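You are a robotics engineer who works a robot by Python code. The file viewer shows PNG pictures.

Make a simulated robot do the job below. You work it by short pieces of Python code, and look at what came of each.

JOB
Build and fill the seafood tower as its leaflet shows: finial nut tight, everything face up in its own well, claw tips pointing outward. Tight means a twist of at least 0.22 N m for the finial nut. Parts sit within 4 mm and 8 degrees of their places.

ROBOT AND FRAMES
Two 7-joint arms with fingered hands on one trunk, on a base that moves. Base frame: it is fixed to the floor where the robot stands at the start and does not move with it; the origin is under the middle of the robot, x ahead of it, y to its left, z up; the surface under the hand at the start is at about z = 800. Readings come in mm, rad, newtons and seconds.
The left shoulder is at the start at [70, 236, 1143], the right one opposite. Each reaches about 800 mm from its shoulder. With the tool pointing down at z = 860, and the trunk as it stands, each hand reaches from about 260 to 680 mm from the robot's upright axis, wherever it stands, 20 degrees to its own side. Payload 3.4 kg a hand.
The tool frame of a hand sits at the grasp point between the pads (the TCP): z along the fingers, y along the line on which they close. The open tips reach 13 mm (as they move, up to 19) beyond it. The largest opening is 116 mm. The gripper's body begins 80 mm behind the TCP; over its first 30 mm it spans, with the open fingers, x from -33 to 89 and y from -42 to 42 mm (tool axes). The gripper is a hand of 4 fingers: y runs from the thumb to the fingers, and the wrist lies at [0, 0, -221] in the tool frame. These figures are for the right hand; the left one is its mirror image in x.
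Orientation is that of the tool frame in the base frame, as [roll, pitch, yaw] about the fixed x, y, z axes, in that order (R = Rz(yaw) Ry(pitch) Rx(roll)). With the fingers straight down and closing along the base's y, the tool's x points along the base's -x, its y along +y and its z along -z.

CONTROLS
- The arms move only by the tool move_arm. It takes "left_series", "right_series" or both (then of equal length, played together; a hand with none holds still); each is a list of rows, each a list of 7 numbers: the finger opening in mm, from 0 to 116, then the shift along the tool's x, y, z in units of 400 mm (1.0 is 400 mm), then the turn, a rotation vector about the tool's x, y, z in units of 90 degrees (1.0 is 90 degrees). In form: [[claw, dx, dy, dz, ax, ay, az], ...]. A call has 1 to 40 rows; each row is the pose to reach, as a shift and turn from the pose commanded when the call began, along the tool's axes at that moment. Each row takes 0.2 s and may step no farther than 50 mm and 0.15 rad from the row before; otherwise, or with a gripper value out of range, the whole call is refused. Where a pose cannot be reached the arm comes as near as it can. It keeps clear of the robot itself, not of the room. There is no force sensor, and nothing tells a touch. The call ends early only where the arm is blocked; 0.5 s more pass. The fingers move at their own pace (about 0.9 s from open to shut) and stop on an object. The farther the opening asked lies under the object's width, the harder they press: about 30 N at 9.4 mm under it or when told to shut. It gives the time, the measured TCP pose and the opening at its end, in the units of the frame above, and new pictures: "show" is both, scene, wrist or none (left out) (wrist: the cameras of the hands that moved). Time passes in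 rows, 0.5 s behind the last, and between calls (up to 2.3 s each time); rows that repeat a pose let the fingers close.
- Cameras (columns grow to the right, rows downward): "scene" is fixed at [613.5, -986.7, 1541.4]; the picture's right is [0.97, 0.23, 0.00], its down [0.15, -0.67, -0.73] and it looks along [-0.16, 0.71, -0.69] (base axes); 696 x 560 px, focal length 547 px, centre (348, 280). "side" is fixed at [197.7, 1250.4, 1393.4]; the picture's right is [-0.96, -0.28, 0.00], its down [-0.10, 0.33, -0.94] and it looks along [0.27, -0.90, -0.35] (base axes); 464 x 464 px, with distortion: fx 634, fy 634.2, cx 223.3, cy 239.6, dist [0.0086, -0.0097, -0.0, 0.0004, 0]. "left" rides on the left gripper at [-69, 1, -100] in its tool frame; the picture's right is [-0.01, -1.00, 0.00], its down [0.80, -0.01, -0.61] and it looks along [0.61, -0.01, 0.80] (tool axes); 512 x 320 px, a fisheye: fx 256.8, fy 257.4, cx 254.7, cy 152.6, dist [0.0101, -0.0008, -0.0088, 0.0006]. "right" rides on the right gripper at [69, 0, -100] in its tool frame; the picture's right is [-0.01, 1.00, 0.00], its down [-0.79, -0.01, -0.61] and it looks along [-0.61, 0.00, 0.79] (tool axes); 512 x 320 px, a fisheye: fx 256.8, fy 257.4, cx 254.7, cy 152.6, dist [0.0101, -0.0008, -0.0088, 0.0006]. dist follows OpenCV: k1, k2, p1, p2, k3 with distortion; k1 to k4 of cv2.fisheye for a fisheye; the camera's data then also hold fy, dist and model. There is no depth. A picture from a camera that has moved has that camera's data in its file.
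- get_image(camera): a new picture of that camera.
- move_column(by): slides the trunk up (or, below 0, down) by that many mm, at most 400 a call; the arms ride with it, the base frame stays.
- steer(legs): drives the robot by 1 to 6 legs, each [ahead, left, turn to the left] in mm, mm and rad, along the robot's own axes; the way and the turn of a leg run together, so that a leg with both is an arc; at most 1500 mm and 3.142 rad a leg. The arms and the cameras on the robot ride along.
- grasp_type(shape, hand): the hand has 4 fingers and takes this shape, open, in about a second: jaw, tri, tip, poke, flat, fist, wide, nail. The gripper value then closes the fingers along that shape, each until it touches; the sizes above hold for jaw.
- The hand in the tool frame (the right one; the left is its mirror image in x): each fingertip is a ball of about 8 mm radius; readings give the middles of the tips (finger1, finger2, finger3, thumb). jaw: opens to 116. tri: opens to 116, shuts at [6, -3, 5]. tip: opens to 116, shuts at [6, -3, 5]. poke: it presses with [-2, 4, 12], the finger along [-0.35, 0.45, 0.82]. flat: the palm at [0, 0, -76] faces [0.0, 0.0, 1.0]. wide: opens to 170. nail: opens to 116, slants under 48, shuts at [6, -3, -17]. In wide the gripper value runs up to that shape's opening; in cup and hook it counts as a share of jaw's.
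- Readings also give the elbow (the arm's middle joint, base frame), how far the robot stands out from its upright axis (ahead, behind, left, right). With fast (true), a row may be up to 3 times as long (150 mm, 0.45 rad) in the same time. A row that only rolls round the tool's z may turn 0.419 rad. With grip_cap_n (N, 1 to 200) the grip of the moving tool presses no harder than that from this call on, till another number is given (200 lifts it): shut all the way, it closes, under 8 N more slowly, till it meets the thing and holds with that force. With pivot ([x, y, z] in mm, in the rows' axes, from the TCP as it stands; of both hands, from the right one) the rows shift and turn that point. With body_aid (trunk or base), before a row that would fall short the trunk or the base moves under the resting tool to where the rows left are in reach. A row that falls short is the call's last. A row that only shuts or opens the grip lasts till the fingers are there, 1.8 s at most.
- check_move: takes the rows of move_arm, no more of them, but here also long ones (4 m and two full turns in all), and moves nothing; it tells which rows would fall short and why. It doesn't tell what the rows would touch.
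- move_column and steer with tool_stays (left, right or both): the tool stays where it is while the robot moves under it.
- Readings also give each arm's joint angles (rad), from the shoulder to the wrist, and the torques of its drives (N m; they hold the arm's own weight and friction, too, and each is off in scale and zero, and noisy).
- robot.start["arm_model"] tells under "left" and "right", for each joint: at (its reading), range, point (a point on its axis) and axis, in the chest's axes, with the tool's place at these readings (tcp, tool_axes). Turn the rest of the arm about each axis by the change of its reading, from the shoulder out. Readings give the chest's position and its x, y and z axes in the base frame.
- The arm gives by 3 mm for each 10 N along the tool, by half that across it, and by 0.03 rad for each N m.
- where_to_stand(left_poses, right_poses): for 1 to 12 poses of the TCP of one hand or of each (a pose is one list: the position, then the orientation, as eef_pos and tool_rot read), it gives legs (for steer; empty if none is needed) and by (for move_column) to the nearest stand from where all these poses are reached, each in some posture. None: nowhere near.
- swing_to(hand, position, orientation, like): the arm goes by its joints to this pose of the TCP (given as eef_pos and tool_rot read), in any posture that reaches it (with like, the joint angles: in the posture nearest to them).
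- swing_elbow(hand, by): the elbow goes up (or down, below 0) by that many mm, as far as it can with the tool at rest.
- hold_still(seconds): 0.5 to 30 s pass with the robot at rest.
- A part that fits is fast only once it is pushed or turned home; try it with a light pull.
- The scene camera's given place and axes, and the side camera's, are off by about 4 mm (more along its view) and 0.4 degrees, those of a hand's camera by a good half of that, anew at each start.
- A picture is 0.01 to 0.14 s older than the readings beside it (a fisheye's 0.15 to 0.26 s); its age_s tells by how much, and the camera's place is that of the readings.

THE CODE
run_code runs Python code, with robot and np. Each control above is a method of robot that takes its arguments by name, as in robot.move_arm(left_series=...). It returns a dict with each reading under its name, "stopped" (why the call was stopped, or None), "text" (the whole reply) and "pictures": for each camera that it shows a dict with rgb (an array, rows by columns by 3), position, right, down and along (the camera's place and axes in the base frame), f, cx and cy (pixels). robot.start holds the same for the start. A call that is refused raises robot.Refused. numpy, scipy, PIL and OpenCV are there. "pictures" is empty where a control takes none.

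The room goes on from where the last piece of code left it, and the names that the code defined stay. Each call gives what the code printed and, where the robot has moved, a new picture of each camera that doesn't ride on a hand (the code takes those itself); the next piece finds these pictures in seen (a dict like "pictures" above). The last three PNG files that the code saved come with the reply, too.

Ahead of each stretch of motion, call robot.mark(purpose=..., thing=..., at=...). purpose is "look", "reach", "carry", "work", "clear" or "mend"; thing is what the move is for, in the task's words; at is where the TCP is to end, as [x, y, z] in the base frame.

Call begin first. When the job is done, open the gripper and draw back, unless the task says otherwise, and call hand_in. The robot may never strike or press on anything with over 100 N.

Request:
begin()

```text
The code runs in /workdir/runs/start0.
t: 0.0
left_eef_pos: [497.2, -6.4, 1100.0]
left_tool_rot: [3.14, 0.0, -3.14]
left_grip_width: 115.8
left_shape: jaw
left_fingertips: [[-19.2, 66.0, 5.4], [19.3, 66.4, 4.8], [18.6, -66.1, 5.3], [-18.9, -65.7, 4.8]]
left_joint angles: [1.801, 0.08, -1.299, 1.114, -1.484, 1.929, -0.49]
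left_joint torques: [16.16, -0.1, 5.07, 0.62, 0.13, 0.0, 0.0]
left_elbow: [336.7, 229.0, 1210.9]
right_eef_pos: [278.4, -384.1, 1103.5]
right_tool_rot: [-3.14, -0.002, -3.141]
right_grip_width: 116.0
right_shape: jaw
right_fingertips: [[19.6, 65.8, 5.1], [-19.6, 65.9, 4.9], [-18.4, -65.7, 5.0], [18.8, -65.5, 5.0]]
right_joint angles: [0.744, 2.196, -0.318, 2.21, -0.901, 1.679, 1.916]
right_joint torques: [1.79, 5.86, 4.39, -3.11, 0.03, 0.07, 0.02]
right_elbow: [-14.0, -460.0, 1270.2]
trunk travel left (down, up): [-650.0, 290.0]
robot x, y, heading: [-0.0, -0.8, -0.004]
stands out: [592.0, 263.0, 301.0, 539.0]
chest position: [2.0, -2.3, 1144.3]
chest axes: [[1.0, 0.0, -0.002], [0.0, 1.0, 0.0014], [0.002, -0.0014, 1.0]]
at 0 s; pictures: scene, side
```

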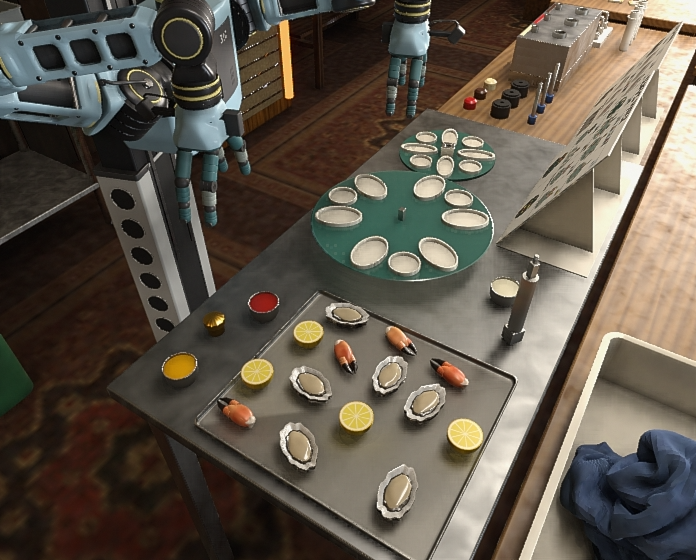

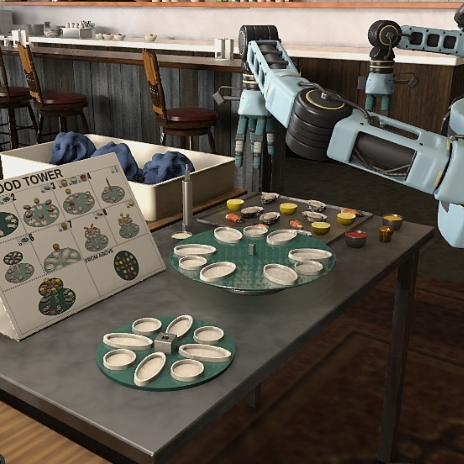

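```python
from PIL import Image
import json
print(robot.start.keys())
print(robot.start['arm_model'])
pics={}
for c in ['scene','side','left','right']:
    r=robot.get_image(c)
    print(r.keys() if c=='scene' else '')
    p=r['pictures'][c]
    pics[c]=p
    print(c,{k:(v if k!='rgb' else v.shape) for k,v in p.items()})
def save(p,name,box=None,s=2):
    im=Image.fromarray(p['rgb'] if isinstance(p,dict) else p)
    if box: im=im.crop(box)
    im=im.resize((int(im.width*s),int(im.height*s)),Image.LANCZOS)
    im.save(name)
save(pics['left'],'l.png');save(pics['right'],'r.png')
save(pics['side'],'s.png',(0,140,180,350),6)
```

```text
dict_keys(['stopped', 'text', 't', 'left_eef_pos', 'left_tool_rot', 'left_grip_width', 'left_shape', 'left_fingertips', 'left_joint angles', 'left_joint torques', 'left_elbow', 'right_eef_pos', 'right_tool_rot', 'right_grip_width', 'right_shape', 'right_fingertips', 'right_joint angles', 'right_joint torques', 'right_elbow', 'trunk travel left (down, up)', 'robot x, y, heading', 'stands out', 'chest position', 'chest axes', 'pictures', 'arm_model'])
{'left': {'at': [1.80188, 0.08098, -1.29905, 1.11369, -1.48405, 1.92876, -0.49079], 'range': [[-1.15192, 2.96706], [-0.40143, 2.56563], [-2.56563, 2.56563], [0.03491, 2.51327], [-2.86234, 2.86234], [-2.00713, 2.00713], [-3.00197, 3.00197]], 'point': [[67.7, 170.8, 0.0], [67.7, 237.7, -0.1], [147.2, 244.4, 18.8], [333.3, 232.4, 70.9], [400.8, 166.5, 107.6], [491.7, -3.8, 180.5], [491.9, -3.9, 125.5]], 'axis': [[0.0, -1.0, 0.0014], [-0.2311, 0.0014, 0.9729], [-0.9697, -0.0813, -0.2302], [0.2437, -0.2689, -0.9318], [-0.4404, 0.8254, -0.3533], [0.882, 0.4713, 0.0018], [-0.003, 0.0019, 1.0]], 'slides': [False, False, False, False, False, False, False], 'tcp': [492.4, -4.2, -40.9], 'tool_axes': [[-1.0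, 0.0, -0.003], [0.0, 1.0, -0.0019], [0.003, -0.0019, -1.0]]}, 'right': {'at': [0.74281, 2.19528, -0.31748, 2.20976, -0.90111, 1.6797, 1.91602], 'range': [[-1.15192, 2.96706], [-0.40143, 2.56563], [-2.56563, 2.56563], [0.03491, 2.51327], [-2.86234, 2.86234], [-2.00713, 2.00713], [-3.00197, 3.00197]], 'point': [[67.7, -167.5, 0.5], [67.7, -234.4, 0.6], [35.2, -301.0, 35.9], [-15.8, -461.4, 131.6], [80.8, -450.4, 160.1], [273.7, -380.7, 182.9], [273.8, -380.8, 127.9]], 'axis': [[0.0, -1.0, 0.0014], [-0.7352, -0.001, -0.6779], [-0.3964, -0.8106, 0.431], [-0.293, 0.5566, 0.7774], [0.9348, 0.3374, 0.1107], [-0.3392, 0.9407, -0.003], [0.003, -0.0021, -1.0]], 'slides': [False, False, False, False, False, False, False], 'tcp': [274.3, -381.2, -38.5], 'tool_axes': [[-1.0, -0.0008, -0.003], [-0.0008, 1.0, -0.0021], [0.003, -0.0021, -1.0]]}}
Traceback (most recent call last):
  File "code1", line 7, in <module>
    r=robot.get_image(c)
TypeError: Robot.__getattr__.<locals>.call() takes 0 positional arguments but 1 was given
at 0 s; pictures: none, as the robot has not moved
```

```python
pics={}
for c in ['scene','side','left','right']:
    r=robot.get_image(camera=c)
    print(r.keys() if c=='scene' else '')
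    p=r['pictures'][c]
    pics[c]=p
    print(c,{k:(v if k!='rgb' else v.shape) for k,v in p.items()})
def save(p,name,box=None,s=2):
    im=Image.fromarray(p['rgb'] if isinstance(p,dict) else p)
    if box: im=im.crop(box)
    im=im.resize((int(im.width*s),int(im.height*s)),Image.LANCZOS)
    im.save(name)
save(pics['left'],'l.png');save(pics['right'],'r.png')
save(pics['side'],'s.png',(0,140,180,350),6)
```

```text
dict_keys(['stopped', 'text', 'taken', 'pictures'])
scene {'position': array([ 613.5, -986.7, 1541.4]), 'right': array([0.9743, 0.2251, 0.    ]), 'down': array([ 0.1543, -0.6678, -0.7282]), 'along': array([-0.1639,  0.7095, -0.6854]), 'f': 546.8, 'cx': 348.0, 'cy': 280.0, 'age_s': 0.092, 'rgb': (560, 696, 3)}

side {'position': array([ 197.7, 1250.4, 1393.4]), 'right': array([-0.9592, -0.2828,  0.    ]), 'down': array([-0.0978,  0.3319, -0.9382]), 'along': array([ 0.2653, -0.9   , -0.346 ]), 'f': 634.0, 'cx': 223.3, 'cy': 239.6, 'fy': 634.2, 'dist': array([ 0.0086, -0.0097, -0.    ,  0.0004,  0.    ]), 'model': 'radial', 'age_s': 0.057, 'rgb': (464, 464, 3)}

left {'position': array([ 565.6,   -6.8, 1198.7]), 'right': array([ 0.0084, -1.    , -0.0015]), 'down': array([-0.7939, -0.0077,  0.6081]), 'along': array([-0.6081, -0.0039, -0.794 ]), 'f': 256.8, 'cx': 254.7, 'cy': 152.6, 'fy': 257.4, 'dist': array([ 0.0101, -0.0008, -0.0088,  0.0006]), 'model': 'fisheye', 'age_s': 0.2, 'rgb': (320, 512, 3)}

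right {'position': array([ 207.4, -384.6, 1203.2]), 'right': array([ 9.8e-03,  1.0e+00, -5.0e-04]), 'down': array([ 0.7955, -0.0075,  0.6058]), 'along': array([ 0.6058, -0.0062, -0.7957]), 'f': 256.8, 'cx': 254.7, 'cy': 152.6, 'fy': 257.4, 'dist': array([ 0.0101, -0.0008, -0.0088,  0.0006]), 'model': 'fisheye', 'age_s': 0.232, 'rgb': (320, 512, 3)}
at 0 s; pictures: l.png, r.png, s.png
```

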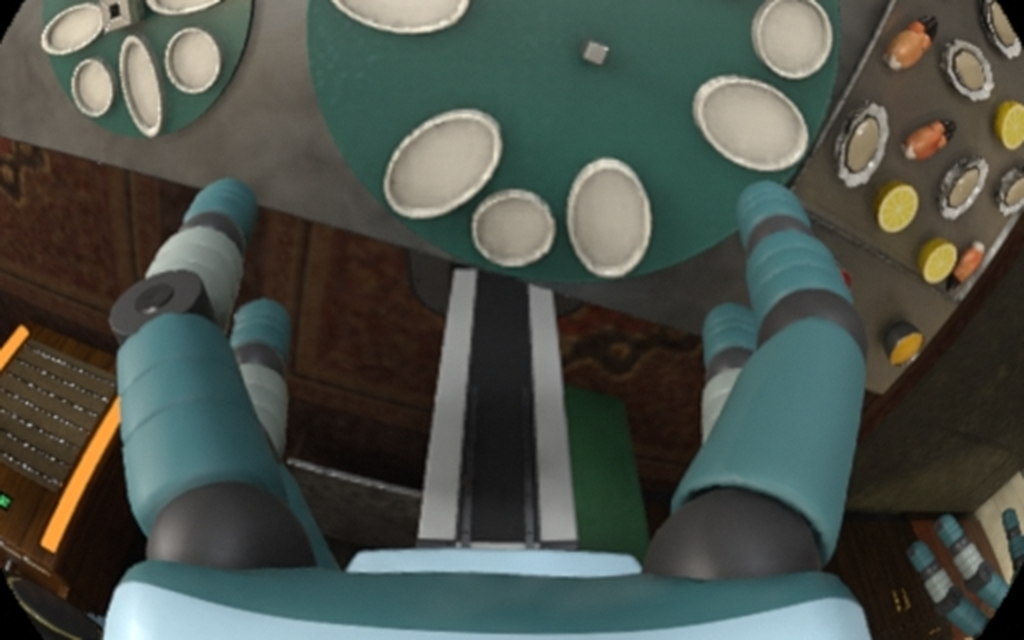

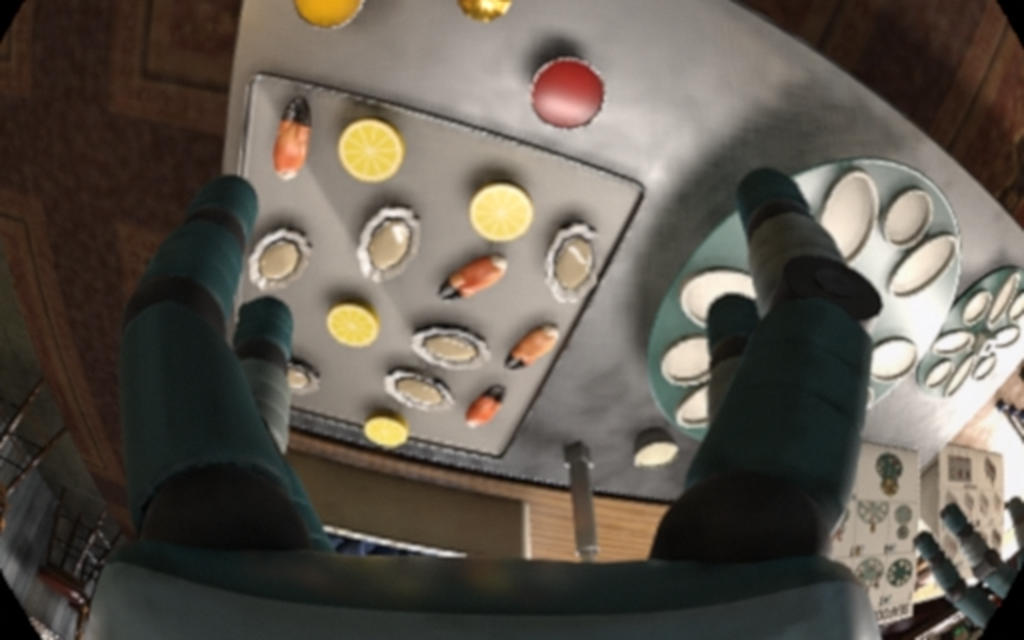

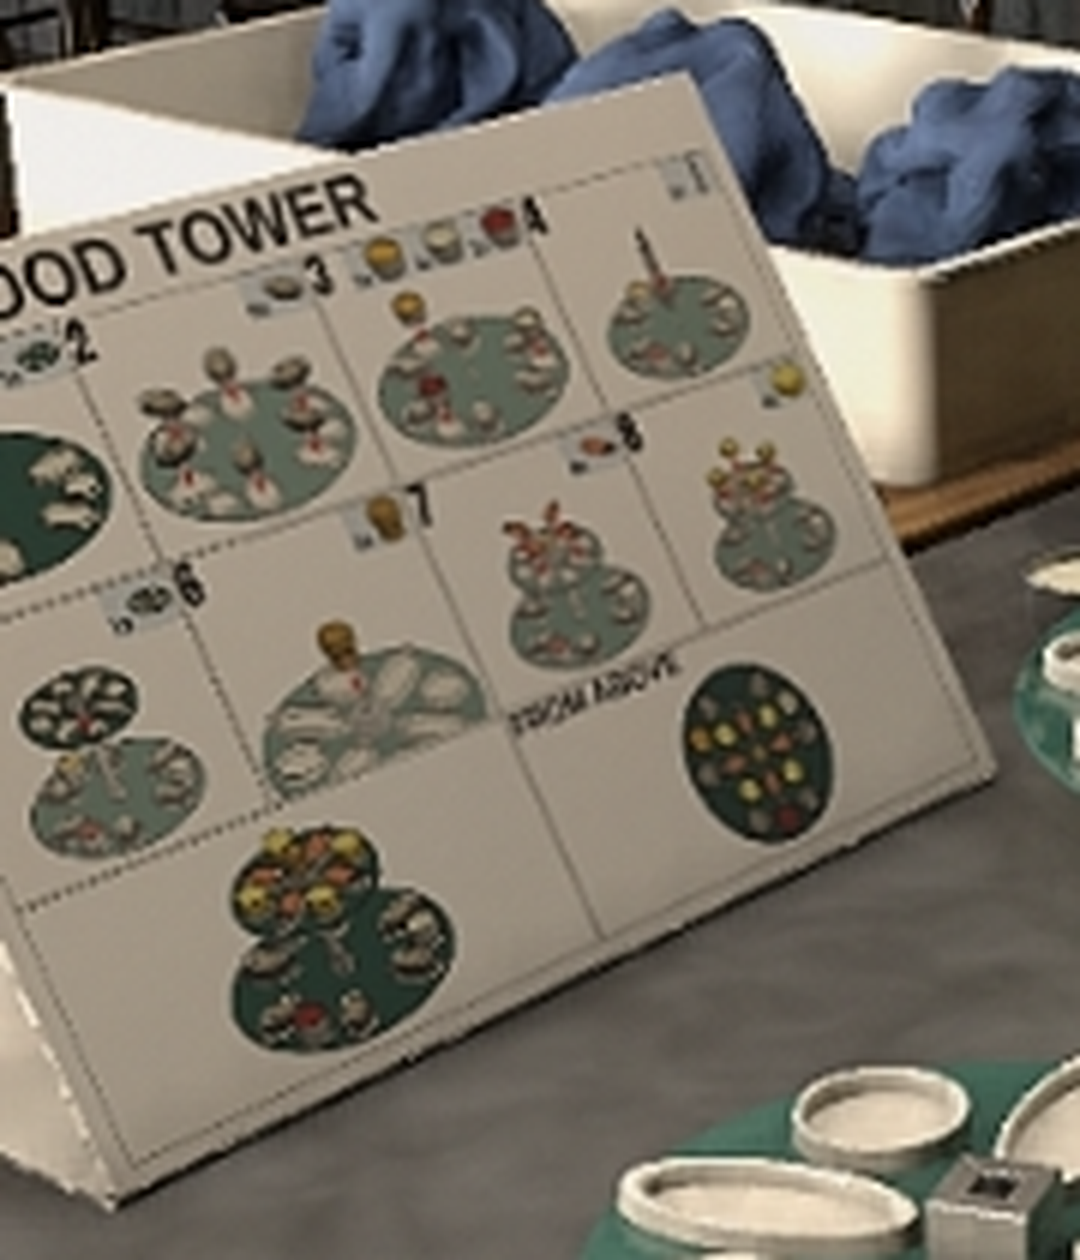

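```python
save(pics['scene'],'a.png',(290,100,560,360),4)
save(pics['scene'],'b.png',(140,270,530,560),3)
save(pics['side'],'c.png',(80,160,420,400),3.5)
```

```text
at 0 s; pictures: a.png, b.png, c.png
```

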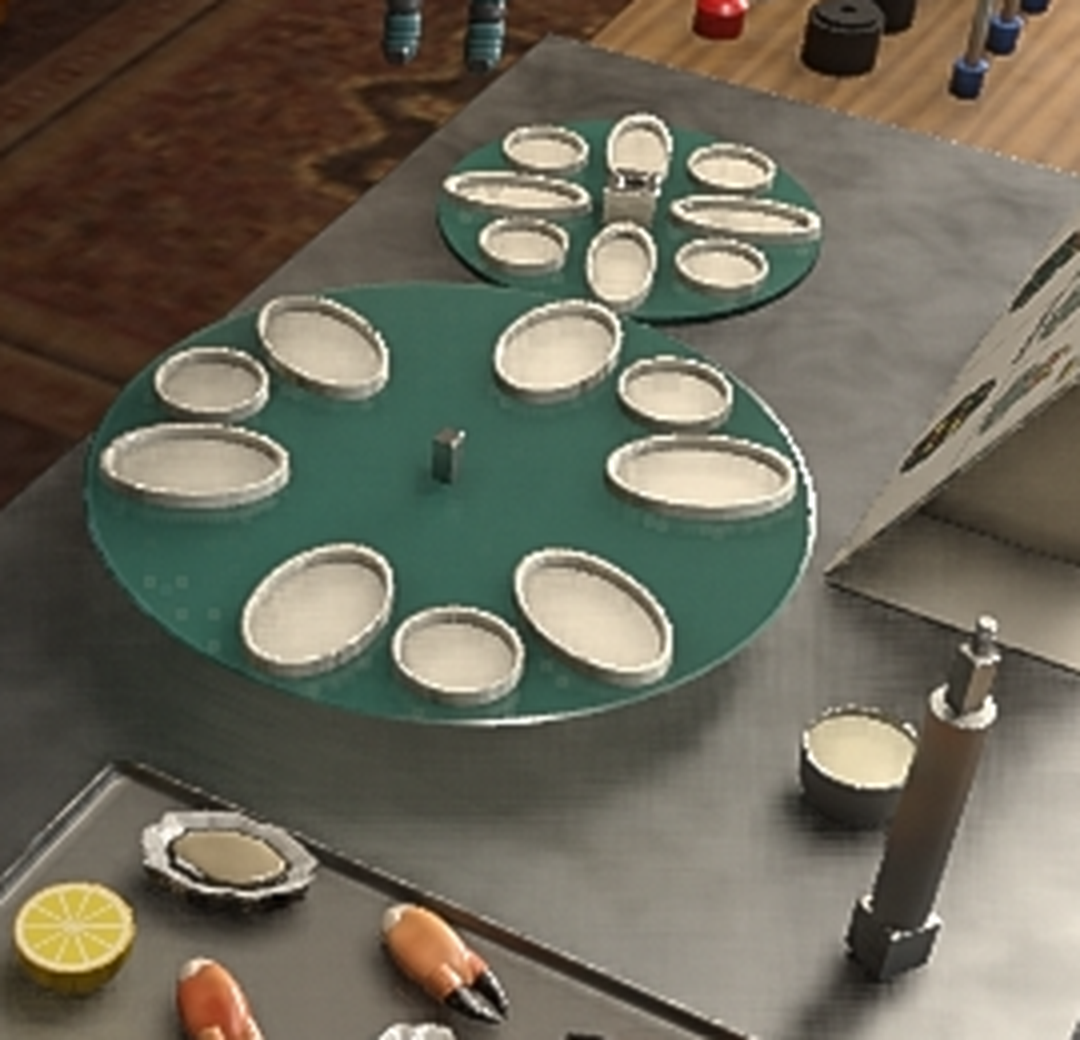

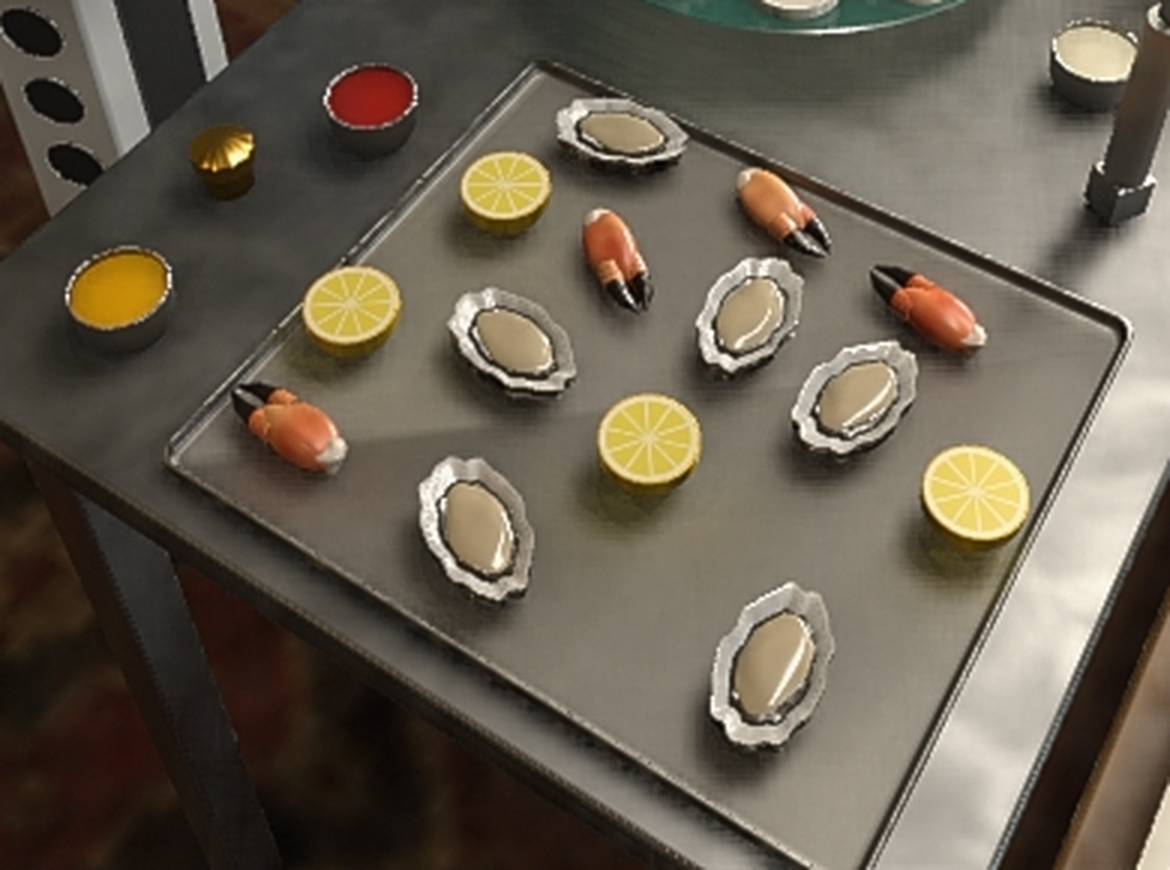

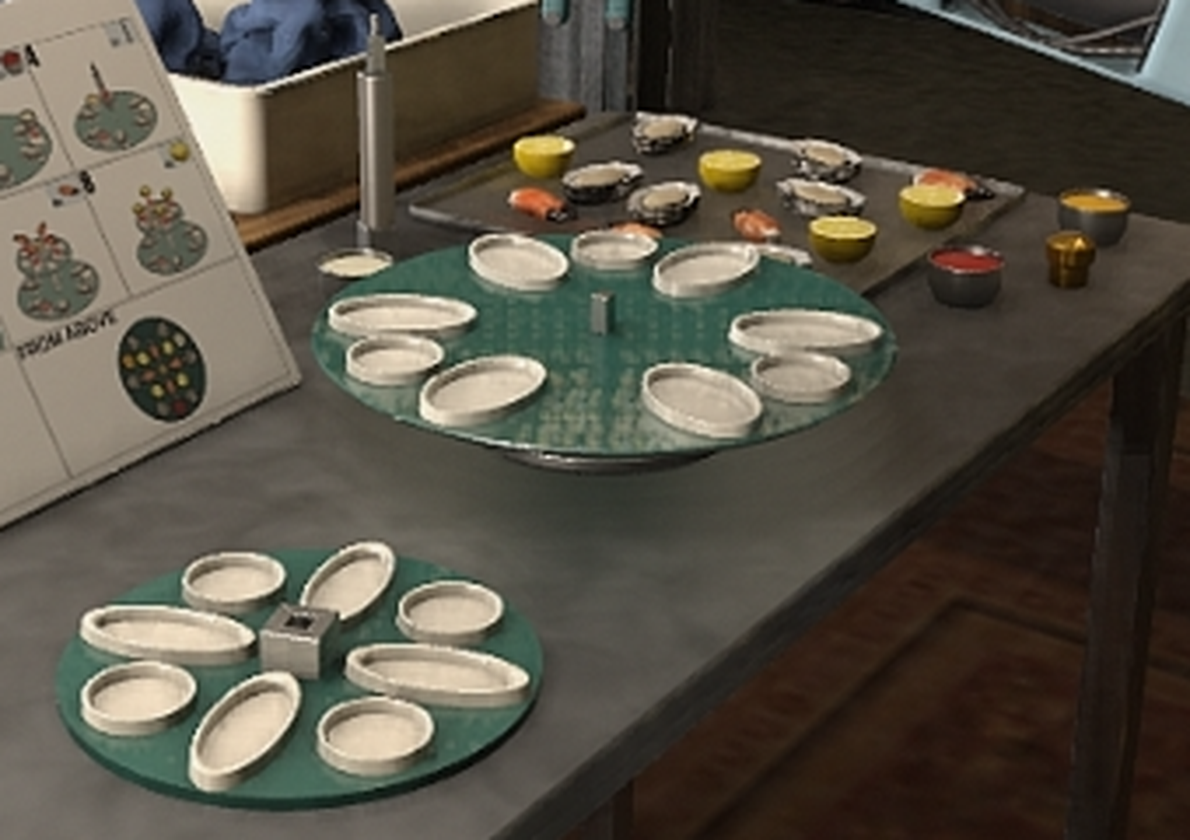

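```python
import cv2
from scipy.spatial.transform import Rotation as Rot
from scipy.optimize import least_squares
def camR(c): 
    R=np.array([c['right'],c['down'],c['along']],float)
    U,_,Vt=np.linalg.svd(R); return U@Vt
def proj(c,P):
    P=np.atleast_2d(np.array(P,float)); q=(P-c['position'])@camR(c).T
    fx=c['f'];fy=c.get('fy',fx);m=c.get('model')
    if m=='fisheye':
        r=np.hypot(q[:,0],q[:,1])+1e-12; th=np.arctan2(r,q[:,2]);k=c['dist']
        td=th*(1+k[0]*th**2+k[1]*th**4+k[2]*th**6+k[3]*th**8)
        x=q[:,0]/r*td;y=q[:,1]/r*td
    else:
        x=q[:,0]/q[:,2];y=q[:,1]/q[:,2]
        if m=='radial':
            k1,k2,p1,p2,k3=c['dist'];r2=x*x+y*y;s=1+k1*r2+k2*r2**2+k3*r2**3
            x,y=x*s+2*p1*x*y+p2*(r2+2*x*x),y*s+p1*(r2+2*y*y)+2*p2*x*y
    return np.stack([fx*x+c['cx'],fy*y+c['cy']],1)
def ray(c,uv):
    u,v=uv;fx=c['f'];fy=c.get('fy',fx);m=c.get('model')
    x=(u-c['cx'])/fx;y=(v-c['cy'])/fy
    if m=='fisheye':
        td=np.hypot(x,y)+1e-12;th=td;k=c['dist']
        for i in range(20): th=td/(1+k[0]*th**2+k[1]*th**4+k[2]*th**6+k[3]*th**8)
        d=np.array([x/td*np.sin(th),y/td*np.sin(th),np.cos(th)])
    else:
        if m=='radial':
            k1,k2,p1,p2,k3=c['dist'];x0,y0=x,y
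            for i in range(10):
                r2=x*x+y*y;s=1+k1*r2+k2*r2**2+k3*r2**3
                x,y=(x0-2*p1*x*y-p2*(r2+2*x*x))/s,(y0-p1*(r2+2*y*y)-2*p2*x*y)/s
        d=np.array([x,y,1.])
    d=camR(c).T@d;return d/np.linalg.norm(d)
def onz(c,uv,z):
    d=ray(c,uv);return c['position']+d*(z-c['position'][2])/d[2]
def tri(obs):
    A=np.zeros((3,3));b=np.zeros(3)
    for c,uv in obs:
        d=ray(c,uv);M=np.eye(3)-np.outer(d,d);A+=M;b+=M@c['position']
    P=np.linalg.solve(A,b)
    P=least_squares(lambda P:np.concatenate([proj(c,P)[0]-uv for c,uv in obs]),P).x
    return P.round(1),[ (proj(c,P)[0]-uv).round(1).tolist() for c,uv in obs]
def px(box,s,x,y): return np.array([box[0]+(x+.5)/s-.5,box[1]+(y+.5)/s-.5])
A=lambda x,y:(pics['scene'],px((290,100),4,x,y))
B=lambda x,y:(pics['scene'],px((140,270),3,x,y))
C=lambda x,y:(pics['side'],px((80,160),3.5,x,y))
L=lambda x,y:(pics['left'],px((0,0),2,x,y))
Rr=lambda x,y:(pics['right'],px((0,0),2,x,y))
T={'peg top':[A(449,435),C(602,296),L(596,52)],
'hub top':[A(633,181),C(299,621),L(115,10)],
'post top':[A(986,622),C(374,16)],
'post sh':[A(964,705),C(373,72)],
'red':[B(370,96),C(966,261),Rr(568,92)],
'yellow':[B(119,288),C(1094,202)],
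'white':[B(1096,52),C(355,264),Rr(656,454)],
'nut':[B(224,140),C(1070,237)],
'lem1':[B(505,186),C(842,226),Rr(501,212),L(897,206)],
'lem2':[B(351,303),C(931,194),Rr(371,150),L(938,261)],
'lem3':[B(649,438),C(729,158),Rr(353,325)],
'lem4':[B(975,492),C(544,144),Rr(386,431)],
'w round near':[A(457,650),C(614,245),L(792,37)],
'w round left':[A(211,381),C(801,371),L(513,228)],
'w round right':[A(674,389),C(395,353)],
'leaf corner':[A(826,576),C(300,385)],
}
for k,o in T.items(): print(k,*tri(o))
```

```text
peg top [515.4 -60.4 879.6] [[0.9, -2.0], [0.6, 2.4], [1.1, -0.0]]
hub top [582.1 310.4 832.1] [[1.4, -2.2], [1.1, 0.9], [0.9, -0.5]]
post top [ 752.3 -302.7  996.6] [[1.1, -0.4], [1.8, 0.9]]
post sh [ 753.9 -302.2  953.1] [[1.1, -0.4], [1.8, 0.9]]
red [ 301.7 -342.4  829.5] [[-2.1, 0.3], [2.0, 1.6], [0.5, 3.0]]
yellow [ 223.  -512.4  833.4] [[-0.3, -0.1], [-0.5, 0.2]]
white [ 735.2 -203.7  830.6] [[0.6, 0.2], [2.0, 1.8], [0.4, 2.1]]
nut [ 237.2 -402.2  838.7] [[-0.5, -0.2], [-0.8, 0.3]]
lem1 [ 402.9 -391.1  825.3] [[-1.0, 0.9], [1.2, 3.7], [1.8, 2.2], [2.4, 1.2]]
lem2 [ 344.4 -491.7  826.9] [[-1.8, 0.9], [1.5, 3.1], [2.2, 2.5], [2.6, 1.3]]
lem3 [ 520.4 -539.4  830.9] [[-1.3, 0.6], [1.3, 2.0], [0.9, 3.0]]
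lem4 [ 682.3 -533.9  832.2] [[-0.6, 0.7], [1.3, 1.6], [0.9, 2.7]]
w round near [ 541.6 -203.9  859.8] [[0.3, -2.0], [0.8, 3.7], [1.9, -0.4]]
w round left [378.9 -12.9 861.4] [[1.3, -2.4], [-0.2, 2.7], [1.8, 0.8]]
w round right [626.9  23.9 864.5] [[1.4, -0.3], [1.5, 0.5]]
leaf corner [719.4 -42.4 804.5] [[1.0, -0.3], [1.1, 0.5]]
at 0 s; pictures: none, as the robot has not moved
```

```python
from PIL import ImageDraw
def ortho(c,x0,x1,y0,y1,z,s=1.0,grid=50,name=None,marks=()):
    # picture: up=+x, left=+y
    H=int((x1-x0)*s);W=int((y1-y0)*s)
    ii,jj=np.mgrid[0:H,0:W]
    P=np.stack([x1-(ii+.5)/s,y1-(jj+.5)/s,np.full(ii.shape,z,float)],-1).reshape(-1,3)
    uv=proj(c,P).reshape(H,W,2).astype(np.float32)
    im=cv2.remap(c['rgb'],uv[...,0],uv[...,1],cv2.INTER_CUBIC)
    raw=im.copy()
    I=Image.fromarray(im);d=ImageDraw.Draw(I,'RGBA')
    if grid:
        for x in np.arange(np.ceil(x0/grid)*grid,x1,grid):
            d.line([(0,(x1-x)*s),(W,(x1-x)*s)],fill=(0,255,255,60));d.text((2,(x1-x)*s),str(int(x)),fill=(255,255,0,255))
        for y in np.arange(np.ceil(y0/grid)*grid,y1,grid):
            d.line([((y1-y)*s,0),((y1-y)*s,H)],fill=(0,255,255,60));d.text(((y1-y)*s,2),str(int(y)),fill=(255,255,0,255))
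    for m in marks:
        u=(y1-m[1])*s;v=(x1-m[0])*s
        d.line([(u-4,v),(u+4,v)],fill=(255,0,255,255));d.line([(u,v-4),(u,v+4)],fill=(255,0,255,255))
    if name: I.save(name)
    return I
ortho(pics['scene'],-100,1000,-800,600,800,1,100,'a.png')
ortho(pics['side'],-100,1000,-800,600,800,1,100,'b.png')
print(onz(pics['scene'],(108,390),800),onz(pics['scene'],(428,109),800))
print(robot.start['text'])
```

```text
[ 113.94269879 -562.15968278  800.        ] [500.73395369 554.3266491  800.        ]
t: 0.0
left_eef_pos: [497.2, -6.4, 1100.0]
left_tool_rot: [3.14, 0.0, -3.14]
left_grip_width: 115.8
left_shape: jaw
left_fingertips: [[-19.2, 66.0, 5.4], [19.3, 66.4, 4.8], [18.6, -66.1, 5.3], [-18.9, -65.7, 4.8]]
left_joint angles: [1.801, 0.08, -1.299, 1.114, -1.484, 1.929, -0.49]
left_joint torques: [16.16, -0.1, 5.07, 0.62, 0.13, 0.0, 0.0]
left_elbow: [336.7, 229.0, 1210.9]
right_eef_pos: [278.4, -384.1, 1103.5]
right_tool_rot: [-3.14, -0.002, -3.141]
right_grip_width: 116.0
right_shape: jaw
right_fingertips: [[19.6, 65.8, 5.1], [-19.6, 65.9, 4.9], [-18.4, -65.7, 5.0], [18.8, -65.5, 5.0]]
right_joint angles: [0.744, 2.196, -0.318, 2.21, -0.901, 1.679, 1.916]
right_joint torques: [1.79, 5.86, 4.39, -3.11, 0.03, 0.07, 0.02]
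right_elbow: [-14.0, -460.0, 1270.2]
trunk travel left (down, up): [-650.0, 290.0]
robot x, y, heading: [-0.0, -0.8, -0.004]
stands out: [592.0, 263.0, 301.0, 539.0]
chest position: [2.0, -2.3, 1144.3]
chest axes: [[1.0, 0.0, -0.002], [0.0, 1.0, 0.0014], [0.002, -0.0014, 1.0]]
at 0 s; pictures: a.png, b.png
```

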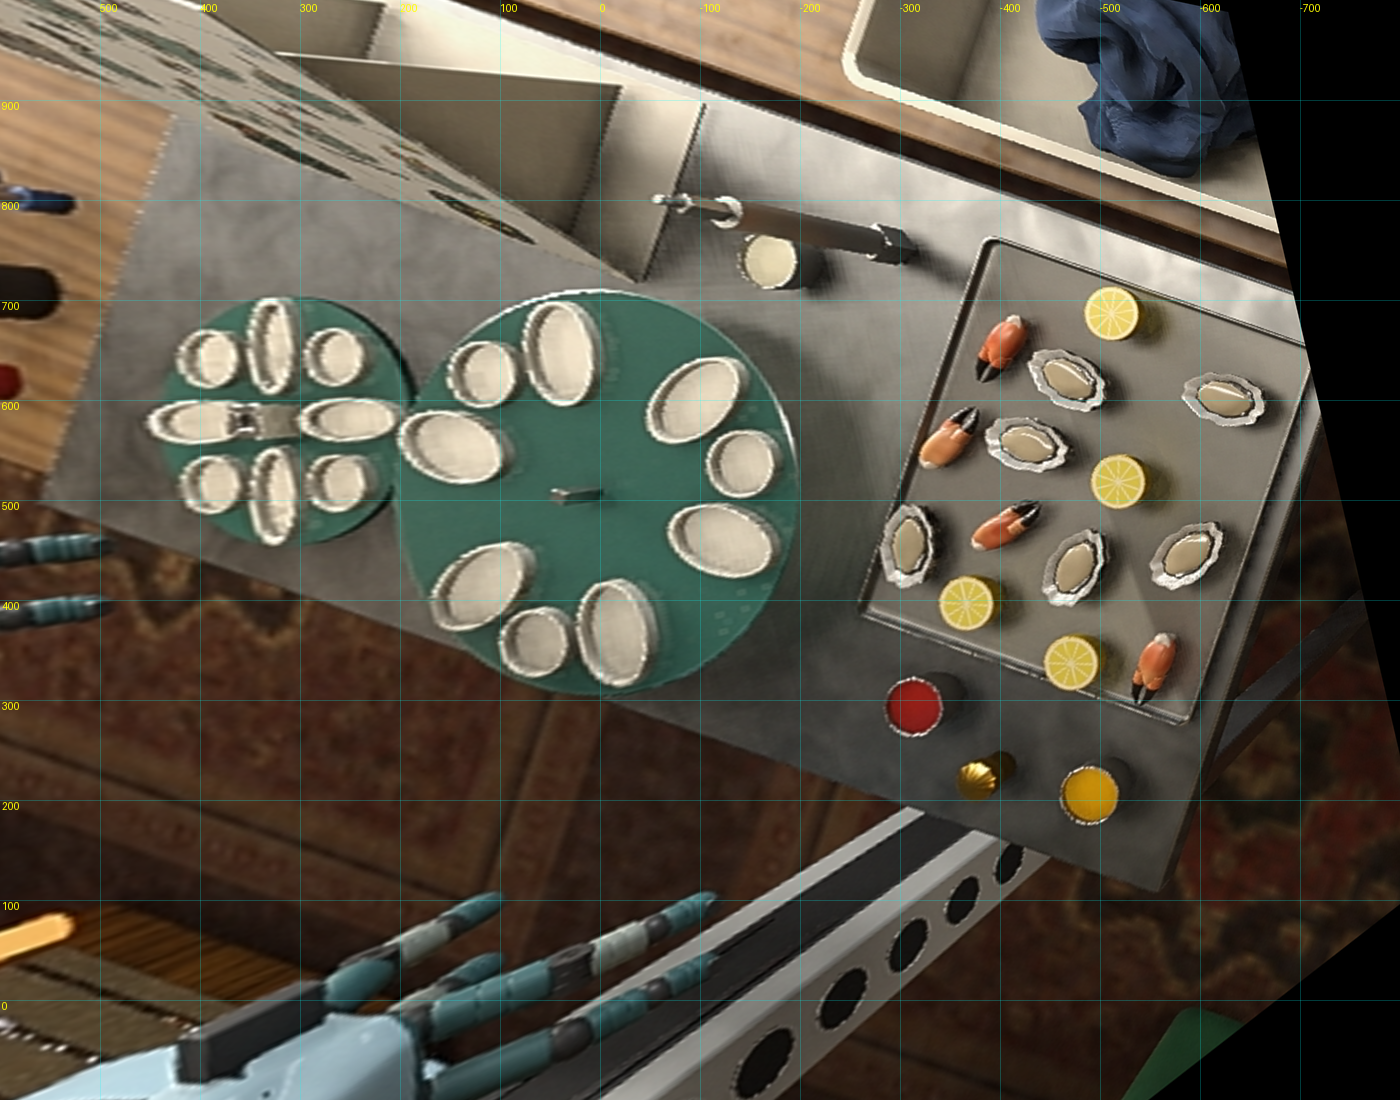

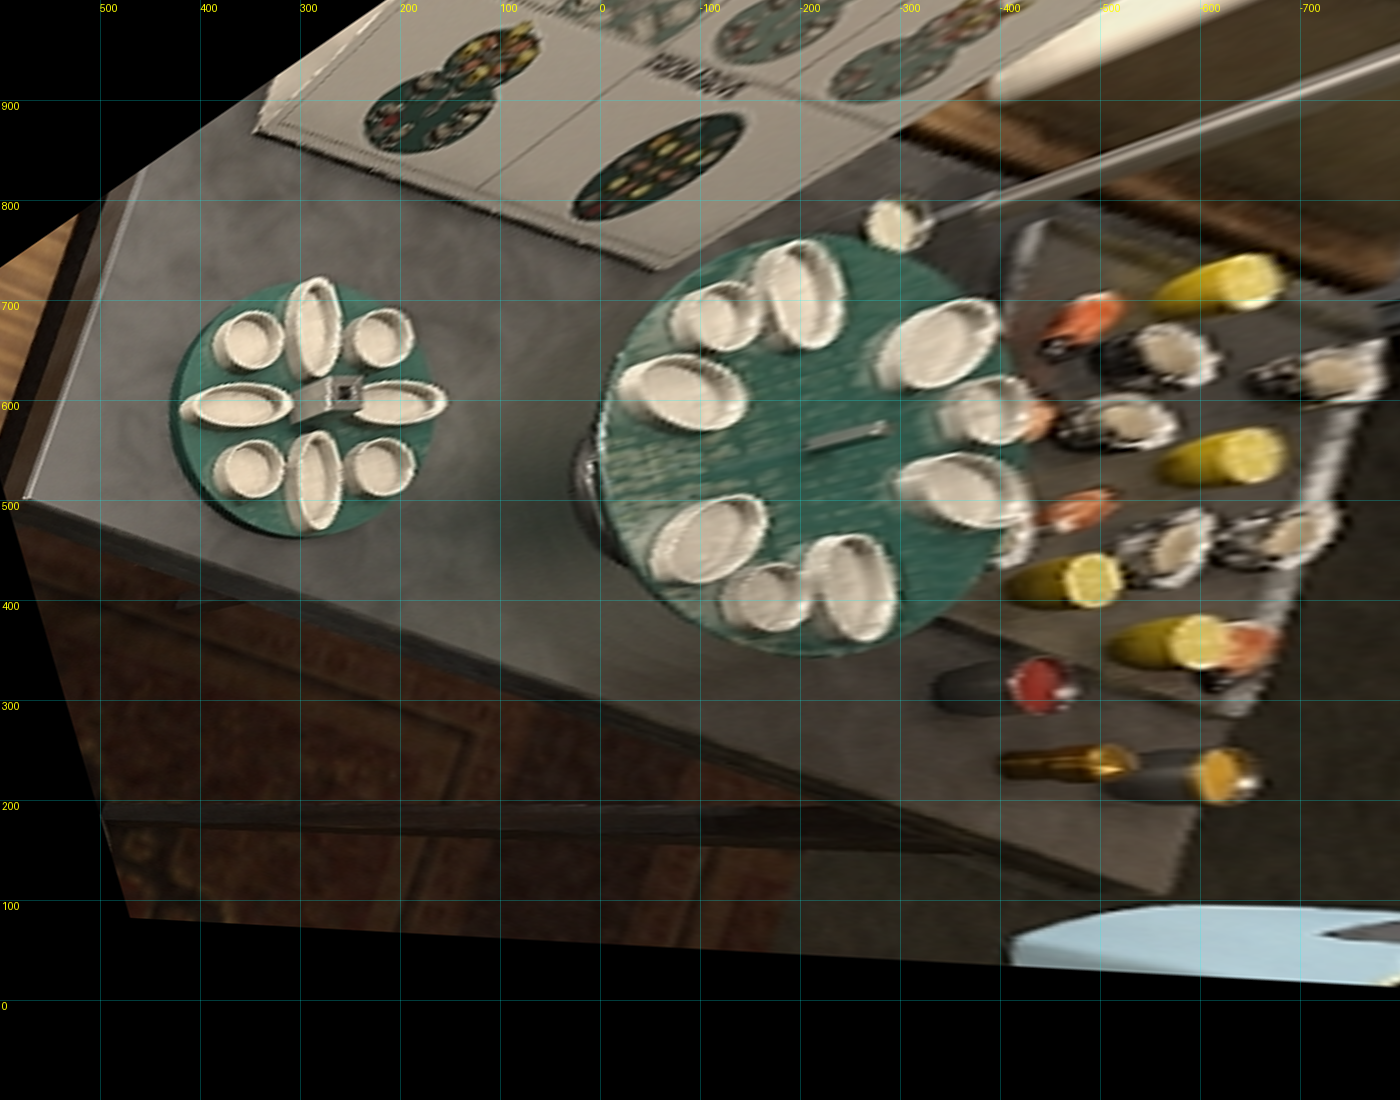

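```python
save(pics['scene'],'a.png',(480,0,696,300),4)
S=lambda x,y:px((0,140),6,x,y)
# leaflet: corners of panel grid in side picture
src=np.float32([S(137,1168),S(981,767),S(708,150),S(0,333)])
# use four grid points: bottom-left, bottom-right, top-right, grid node (row1 top, col 1)
src=np.float32([S(137,1168),S(981,767),S(708,150),S(68,325)])
W,H=1400,1000
dst=np.float32([[40,H+40],[W+40,H+40],[W+40,40],[40+W/4,40]])
M=cv2.getPerspectiveTransform(src,dst)
ims=[robot.get_image(camera='side')['pictures']['side']['rgb'].astype(float) for i in range(6)]
av=np.mean(ims,0).astype(np.uint8)
Image.fromarray(cv2.warpPerspective(av,M,(W+80,H+80),flags=cv2.INTER_LANCZOS4)).save('b.png')
save(pics['right'],'c.png',(390,200,512,320),8)
```

```text
at 0 s; pictures: a.png, b.png, c.png
```

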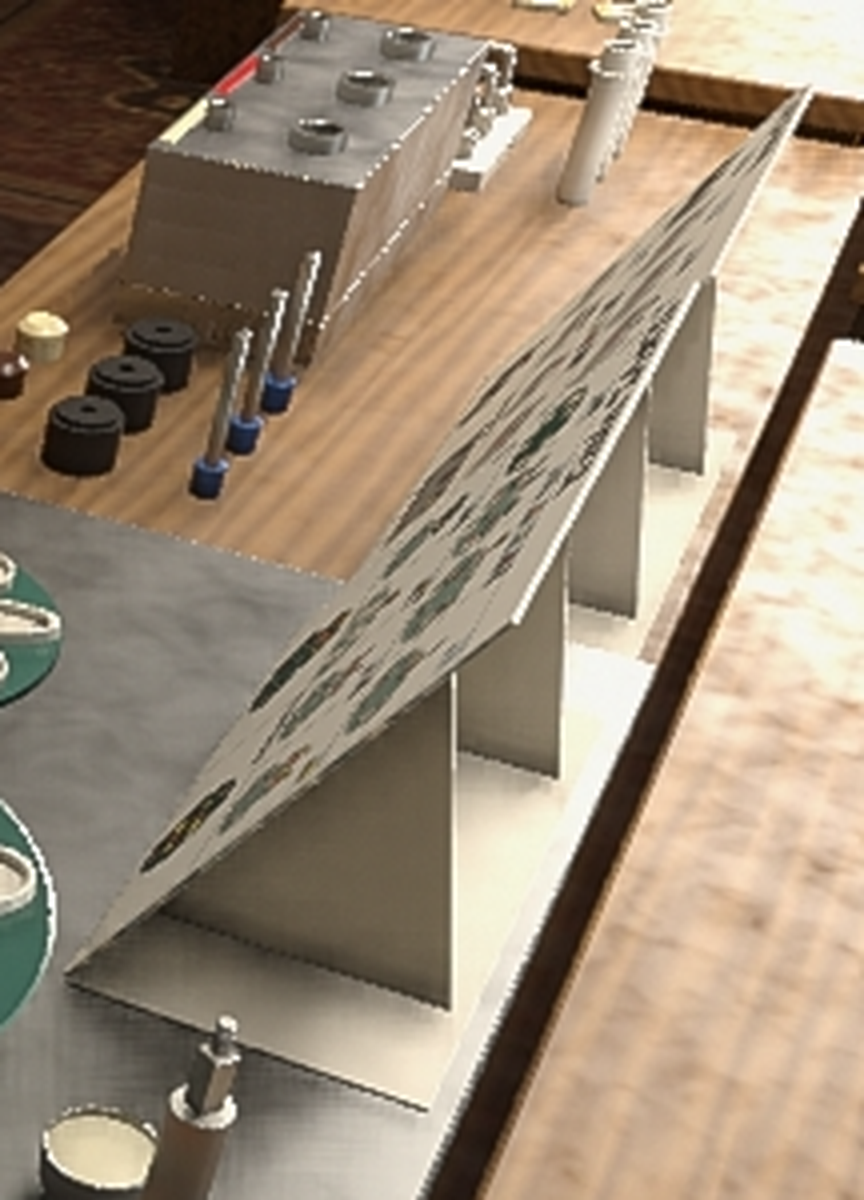

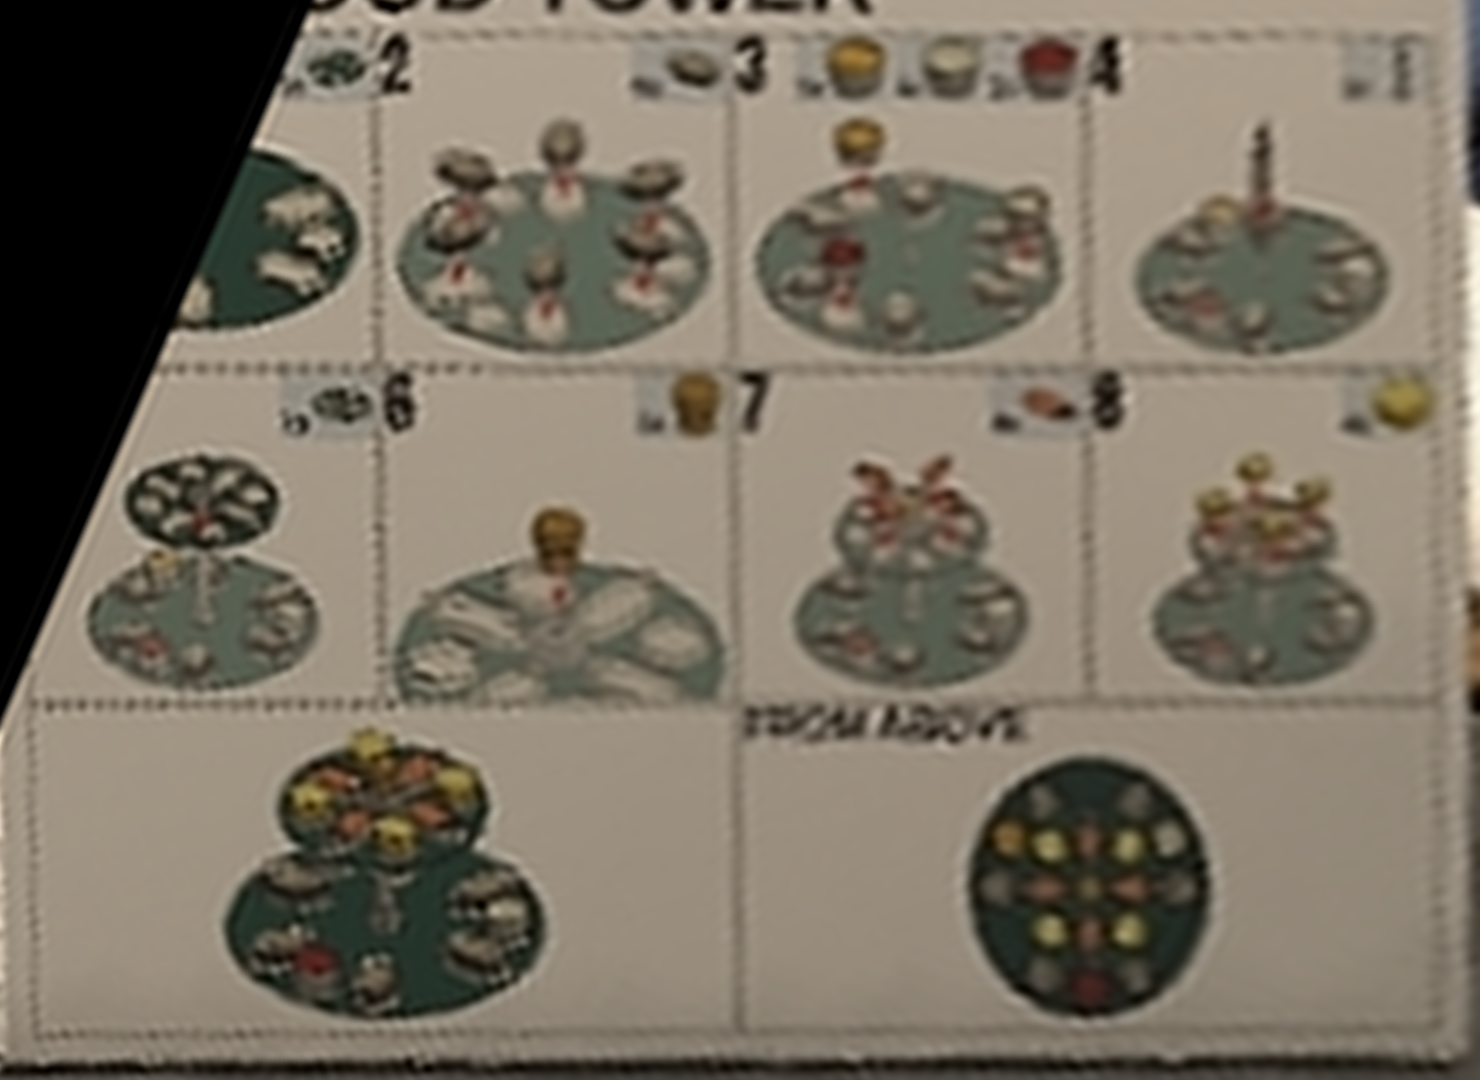

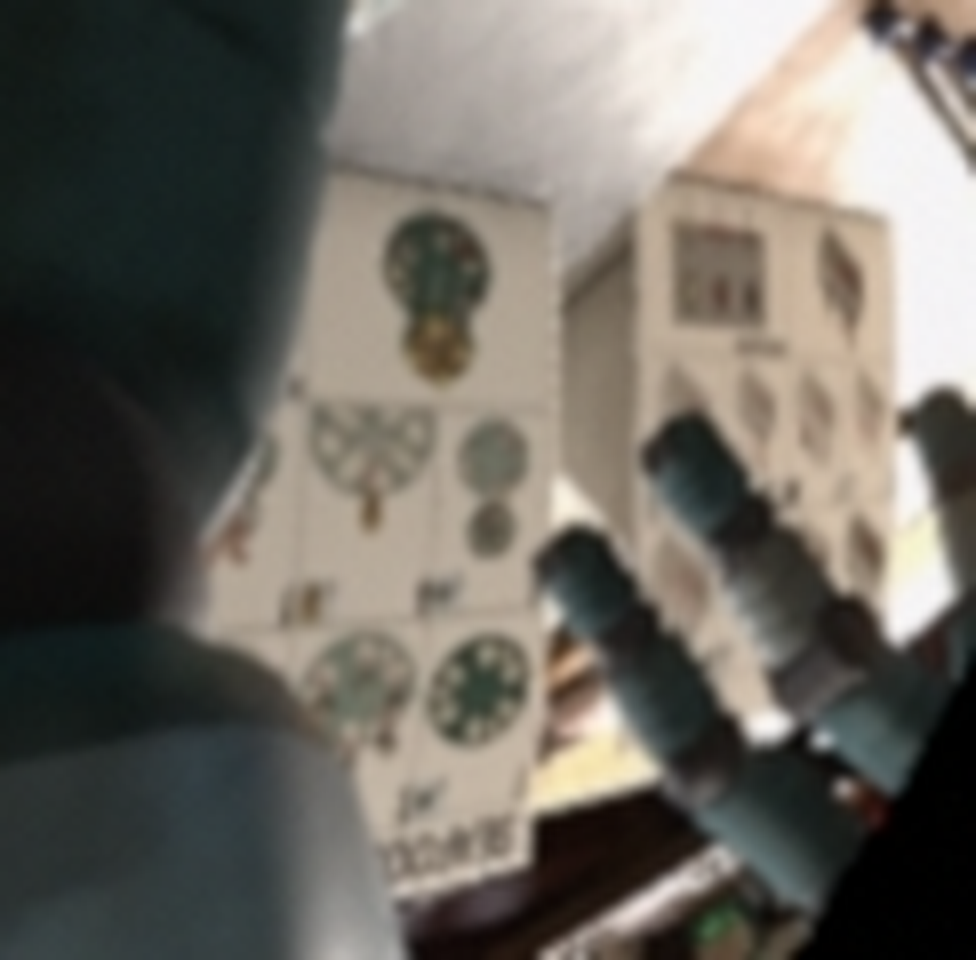

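```python
I=Image.fromarray(pics['scene']['rgb']).crop((0,0,330,460)).resize((990,1380),Image.LANCZOS)
d=ImageDraw.Draw(I)
def line(P,Q,col):
    uv=proj(pics['scene'],np.linspace(P,Q,10))*3+1
    d.line([tuple(x) for x in uv],fill=col)
for x,col in [(0,'red'),(50,'yellow'),(-50,'cyan')]:
    line([x,-50,300],[x,-50,1100],col)
I.save('a.png')
I=Image.fromarray(pics['left']['rgb']).resize((1024,640),Image.LANCZOS)
d=ImageDraw.Draw(I)
for x,col in [(0,'red'),(50,'yellow'),(-50,'cyan')]:
  for y in (-50,50):
    uv=proj(pics['left'],np.linspace([x,y,200],[x,y,1000],9))*2+.5
    d.line([tuple(x) for x in uv],fill=col)
    for q in uv: d.ellipse([q[0]-2,q[1]-2,q[0]+2,q[1]+2],fill=col)
I.save('b.png')
save(pics['side'],'c.png',(200,0,464,464),3)
```

```text
at 0 s; pictures: a.png, b.png, c.png
```

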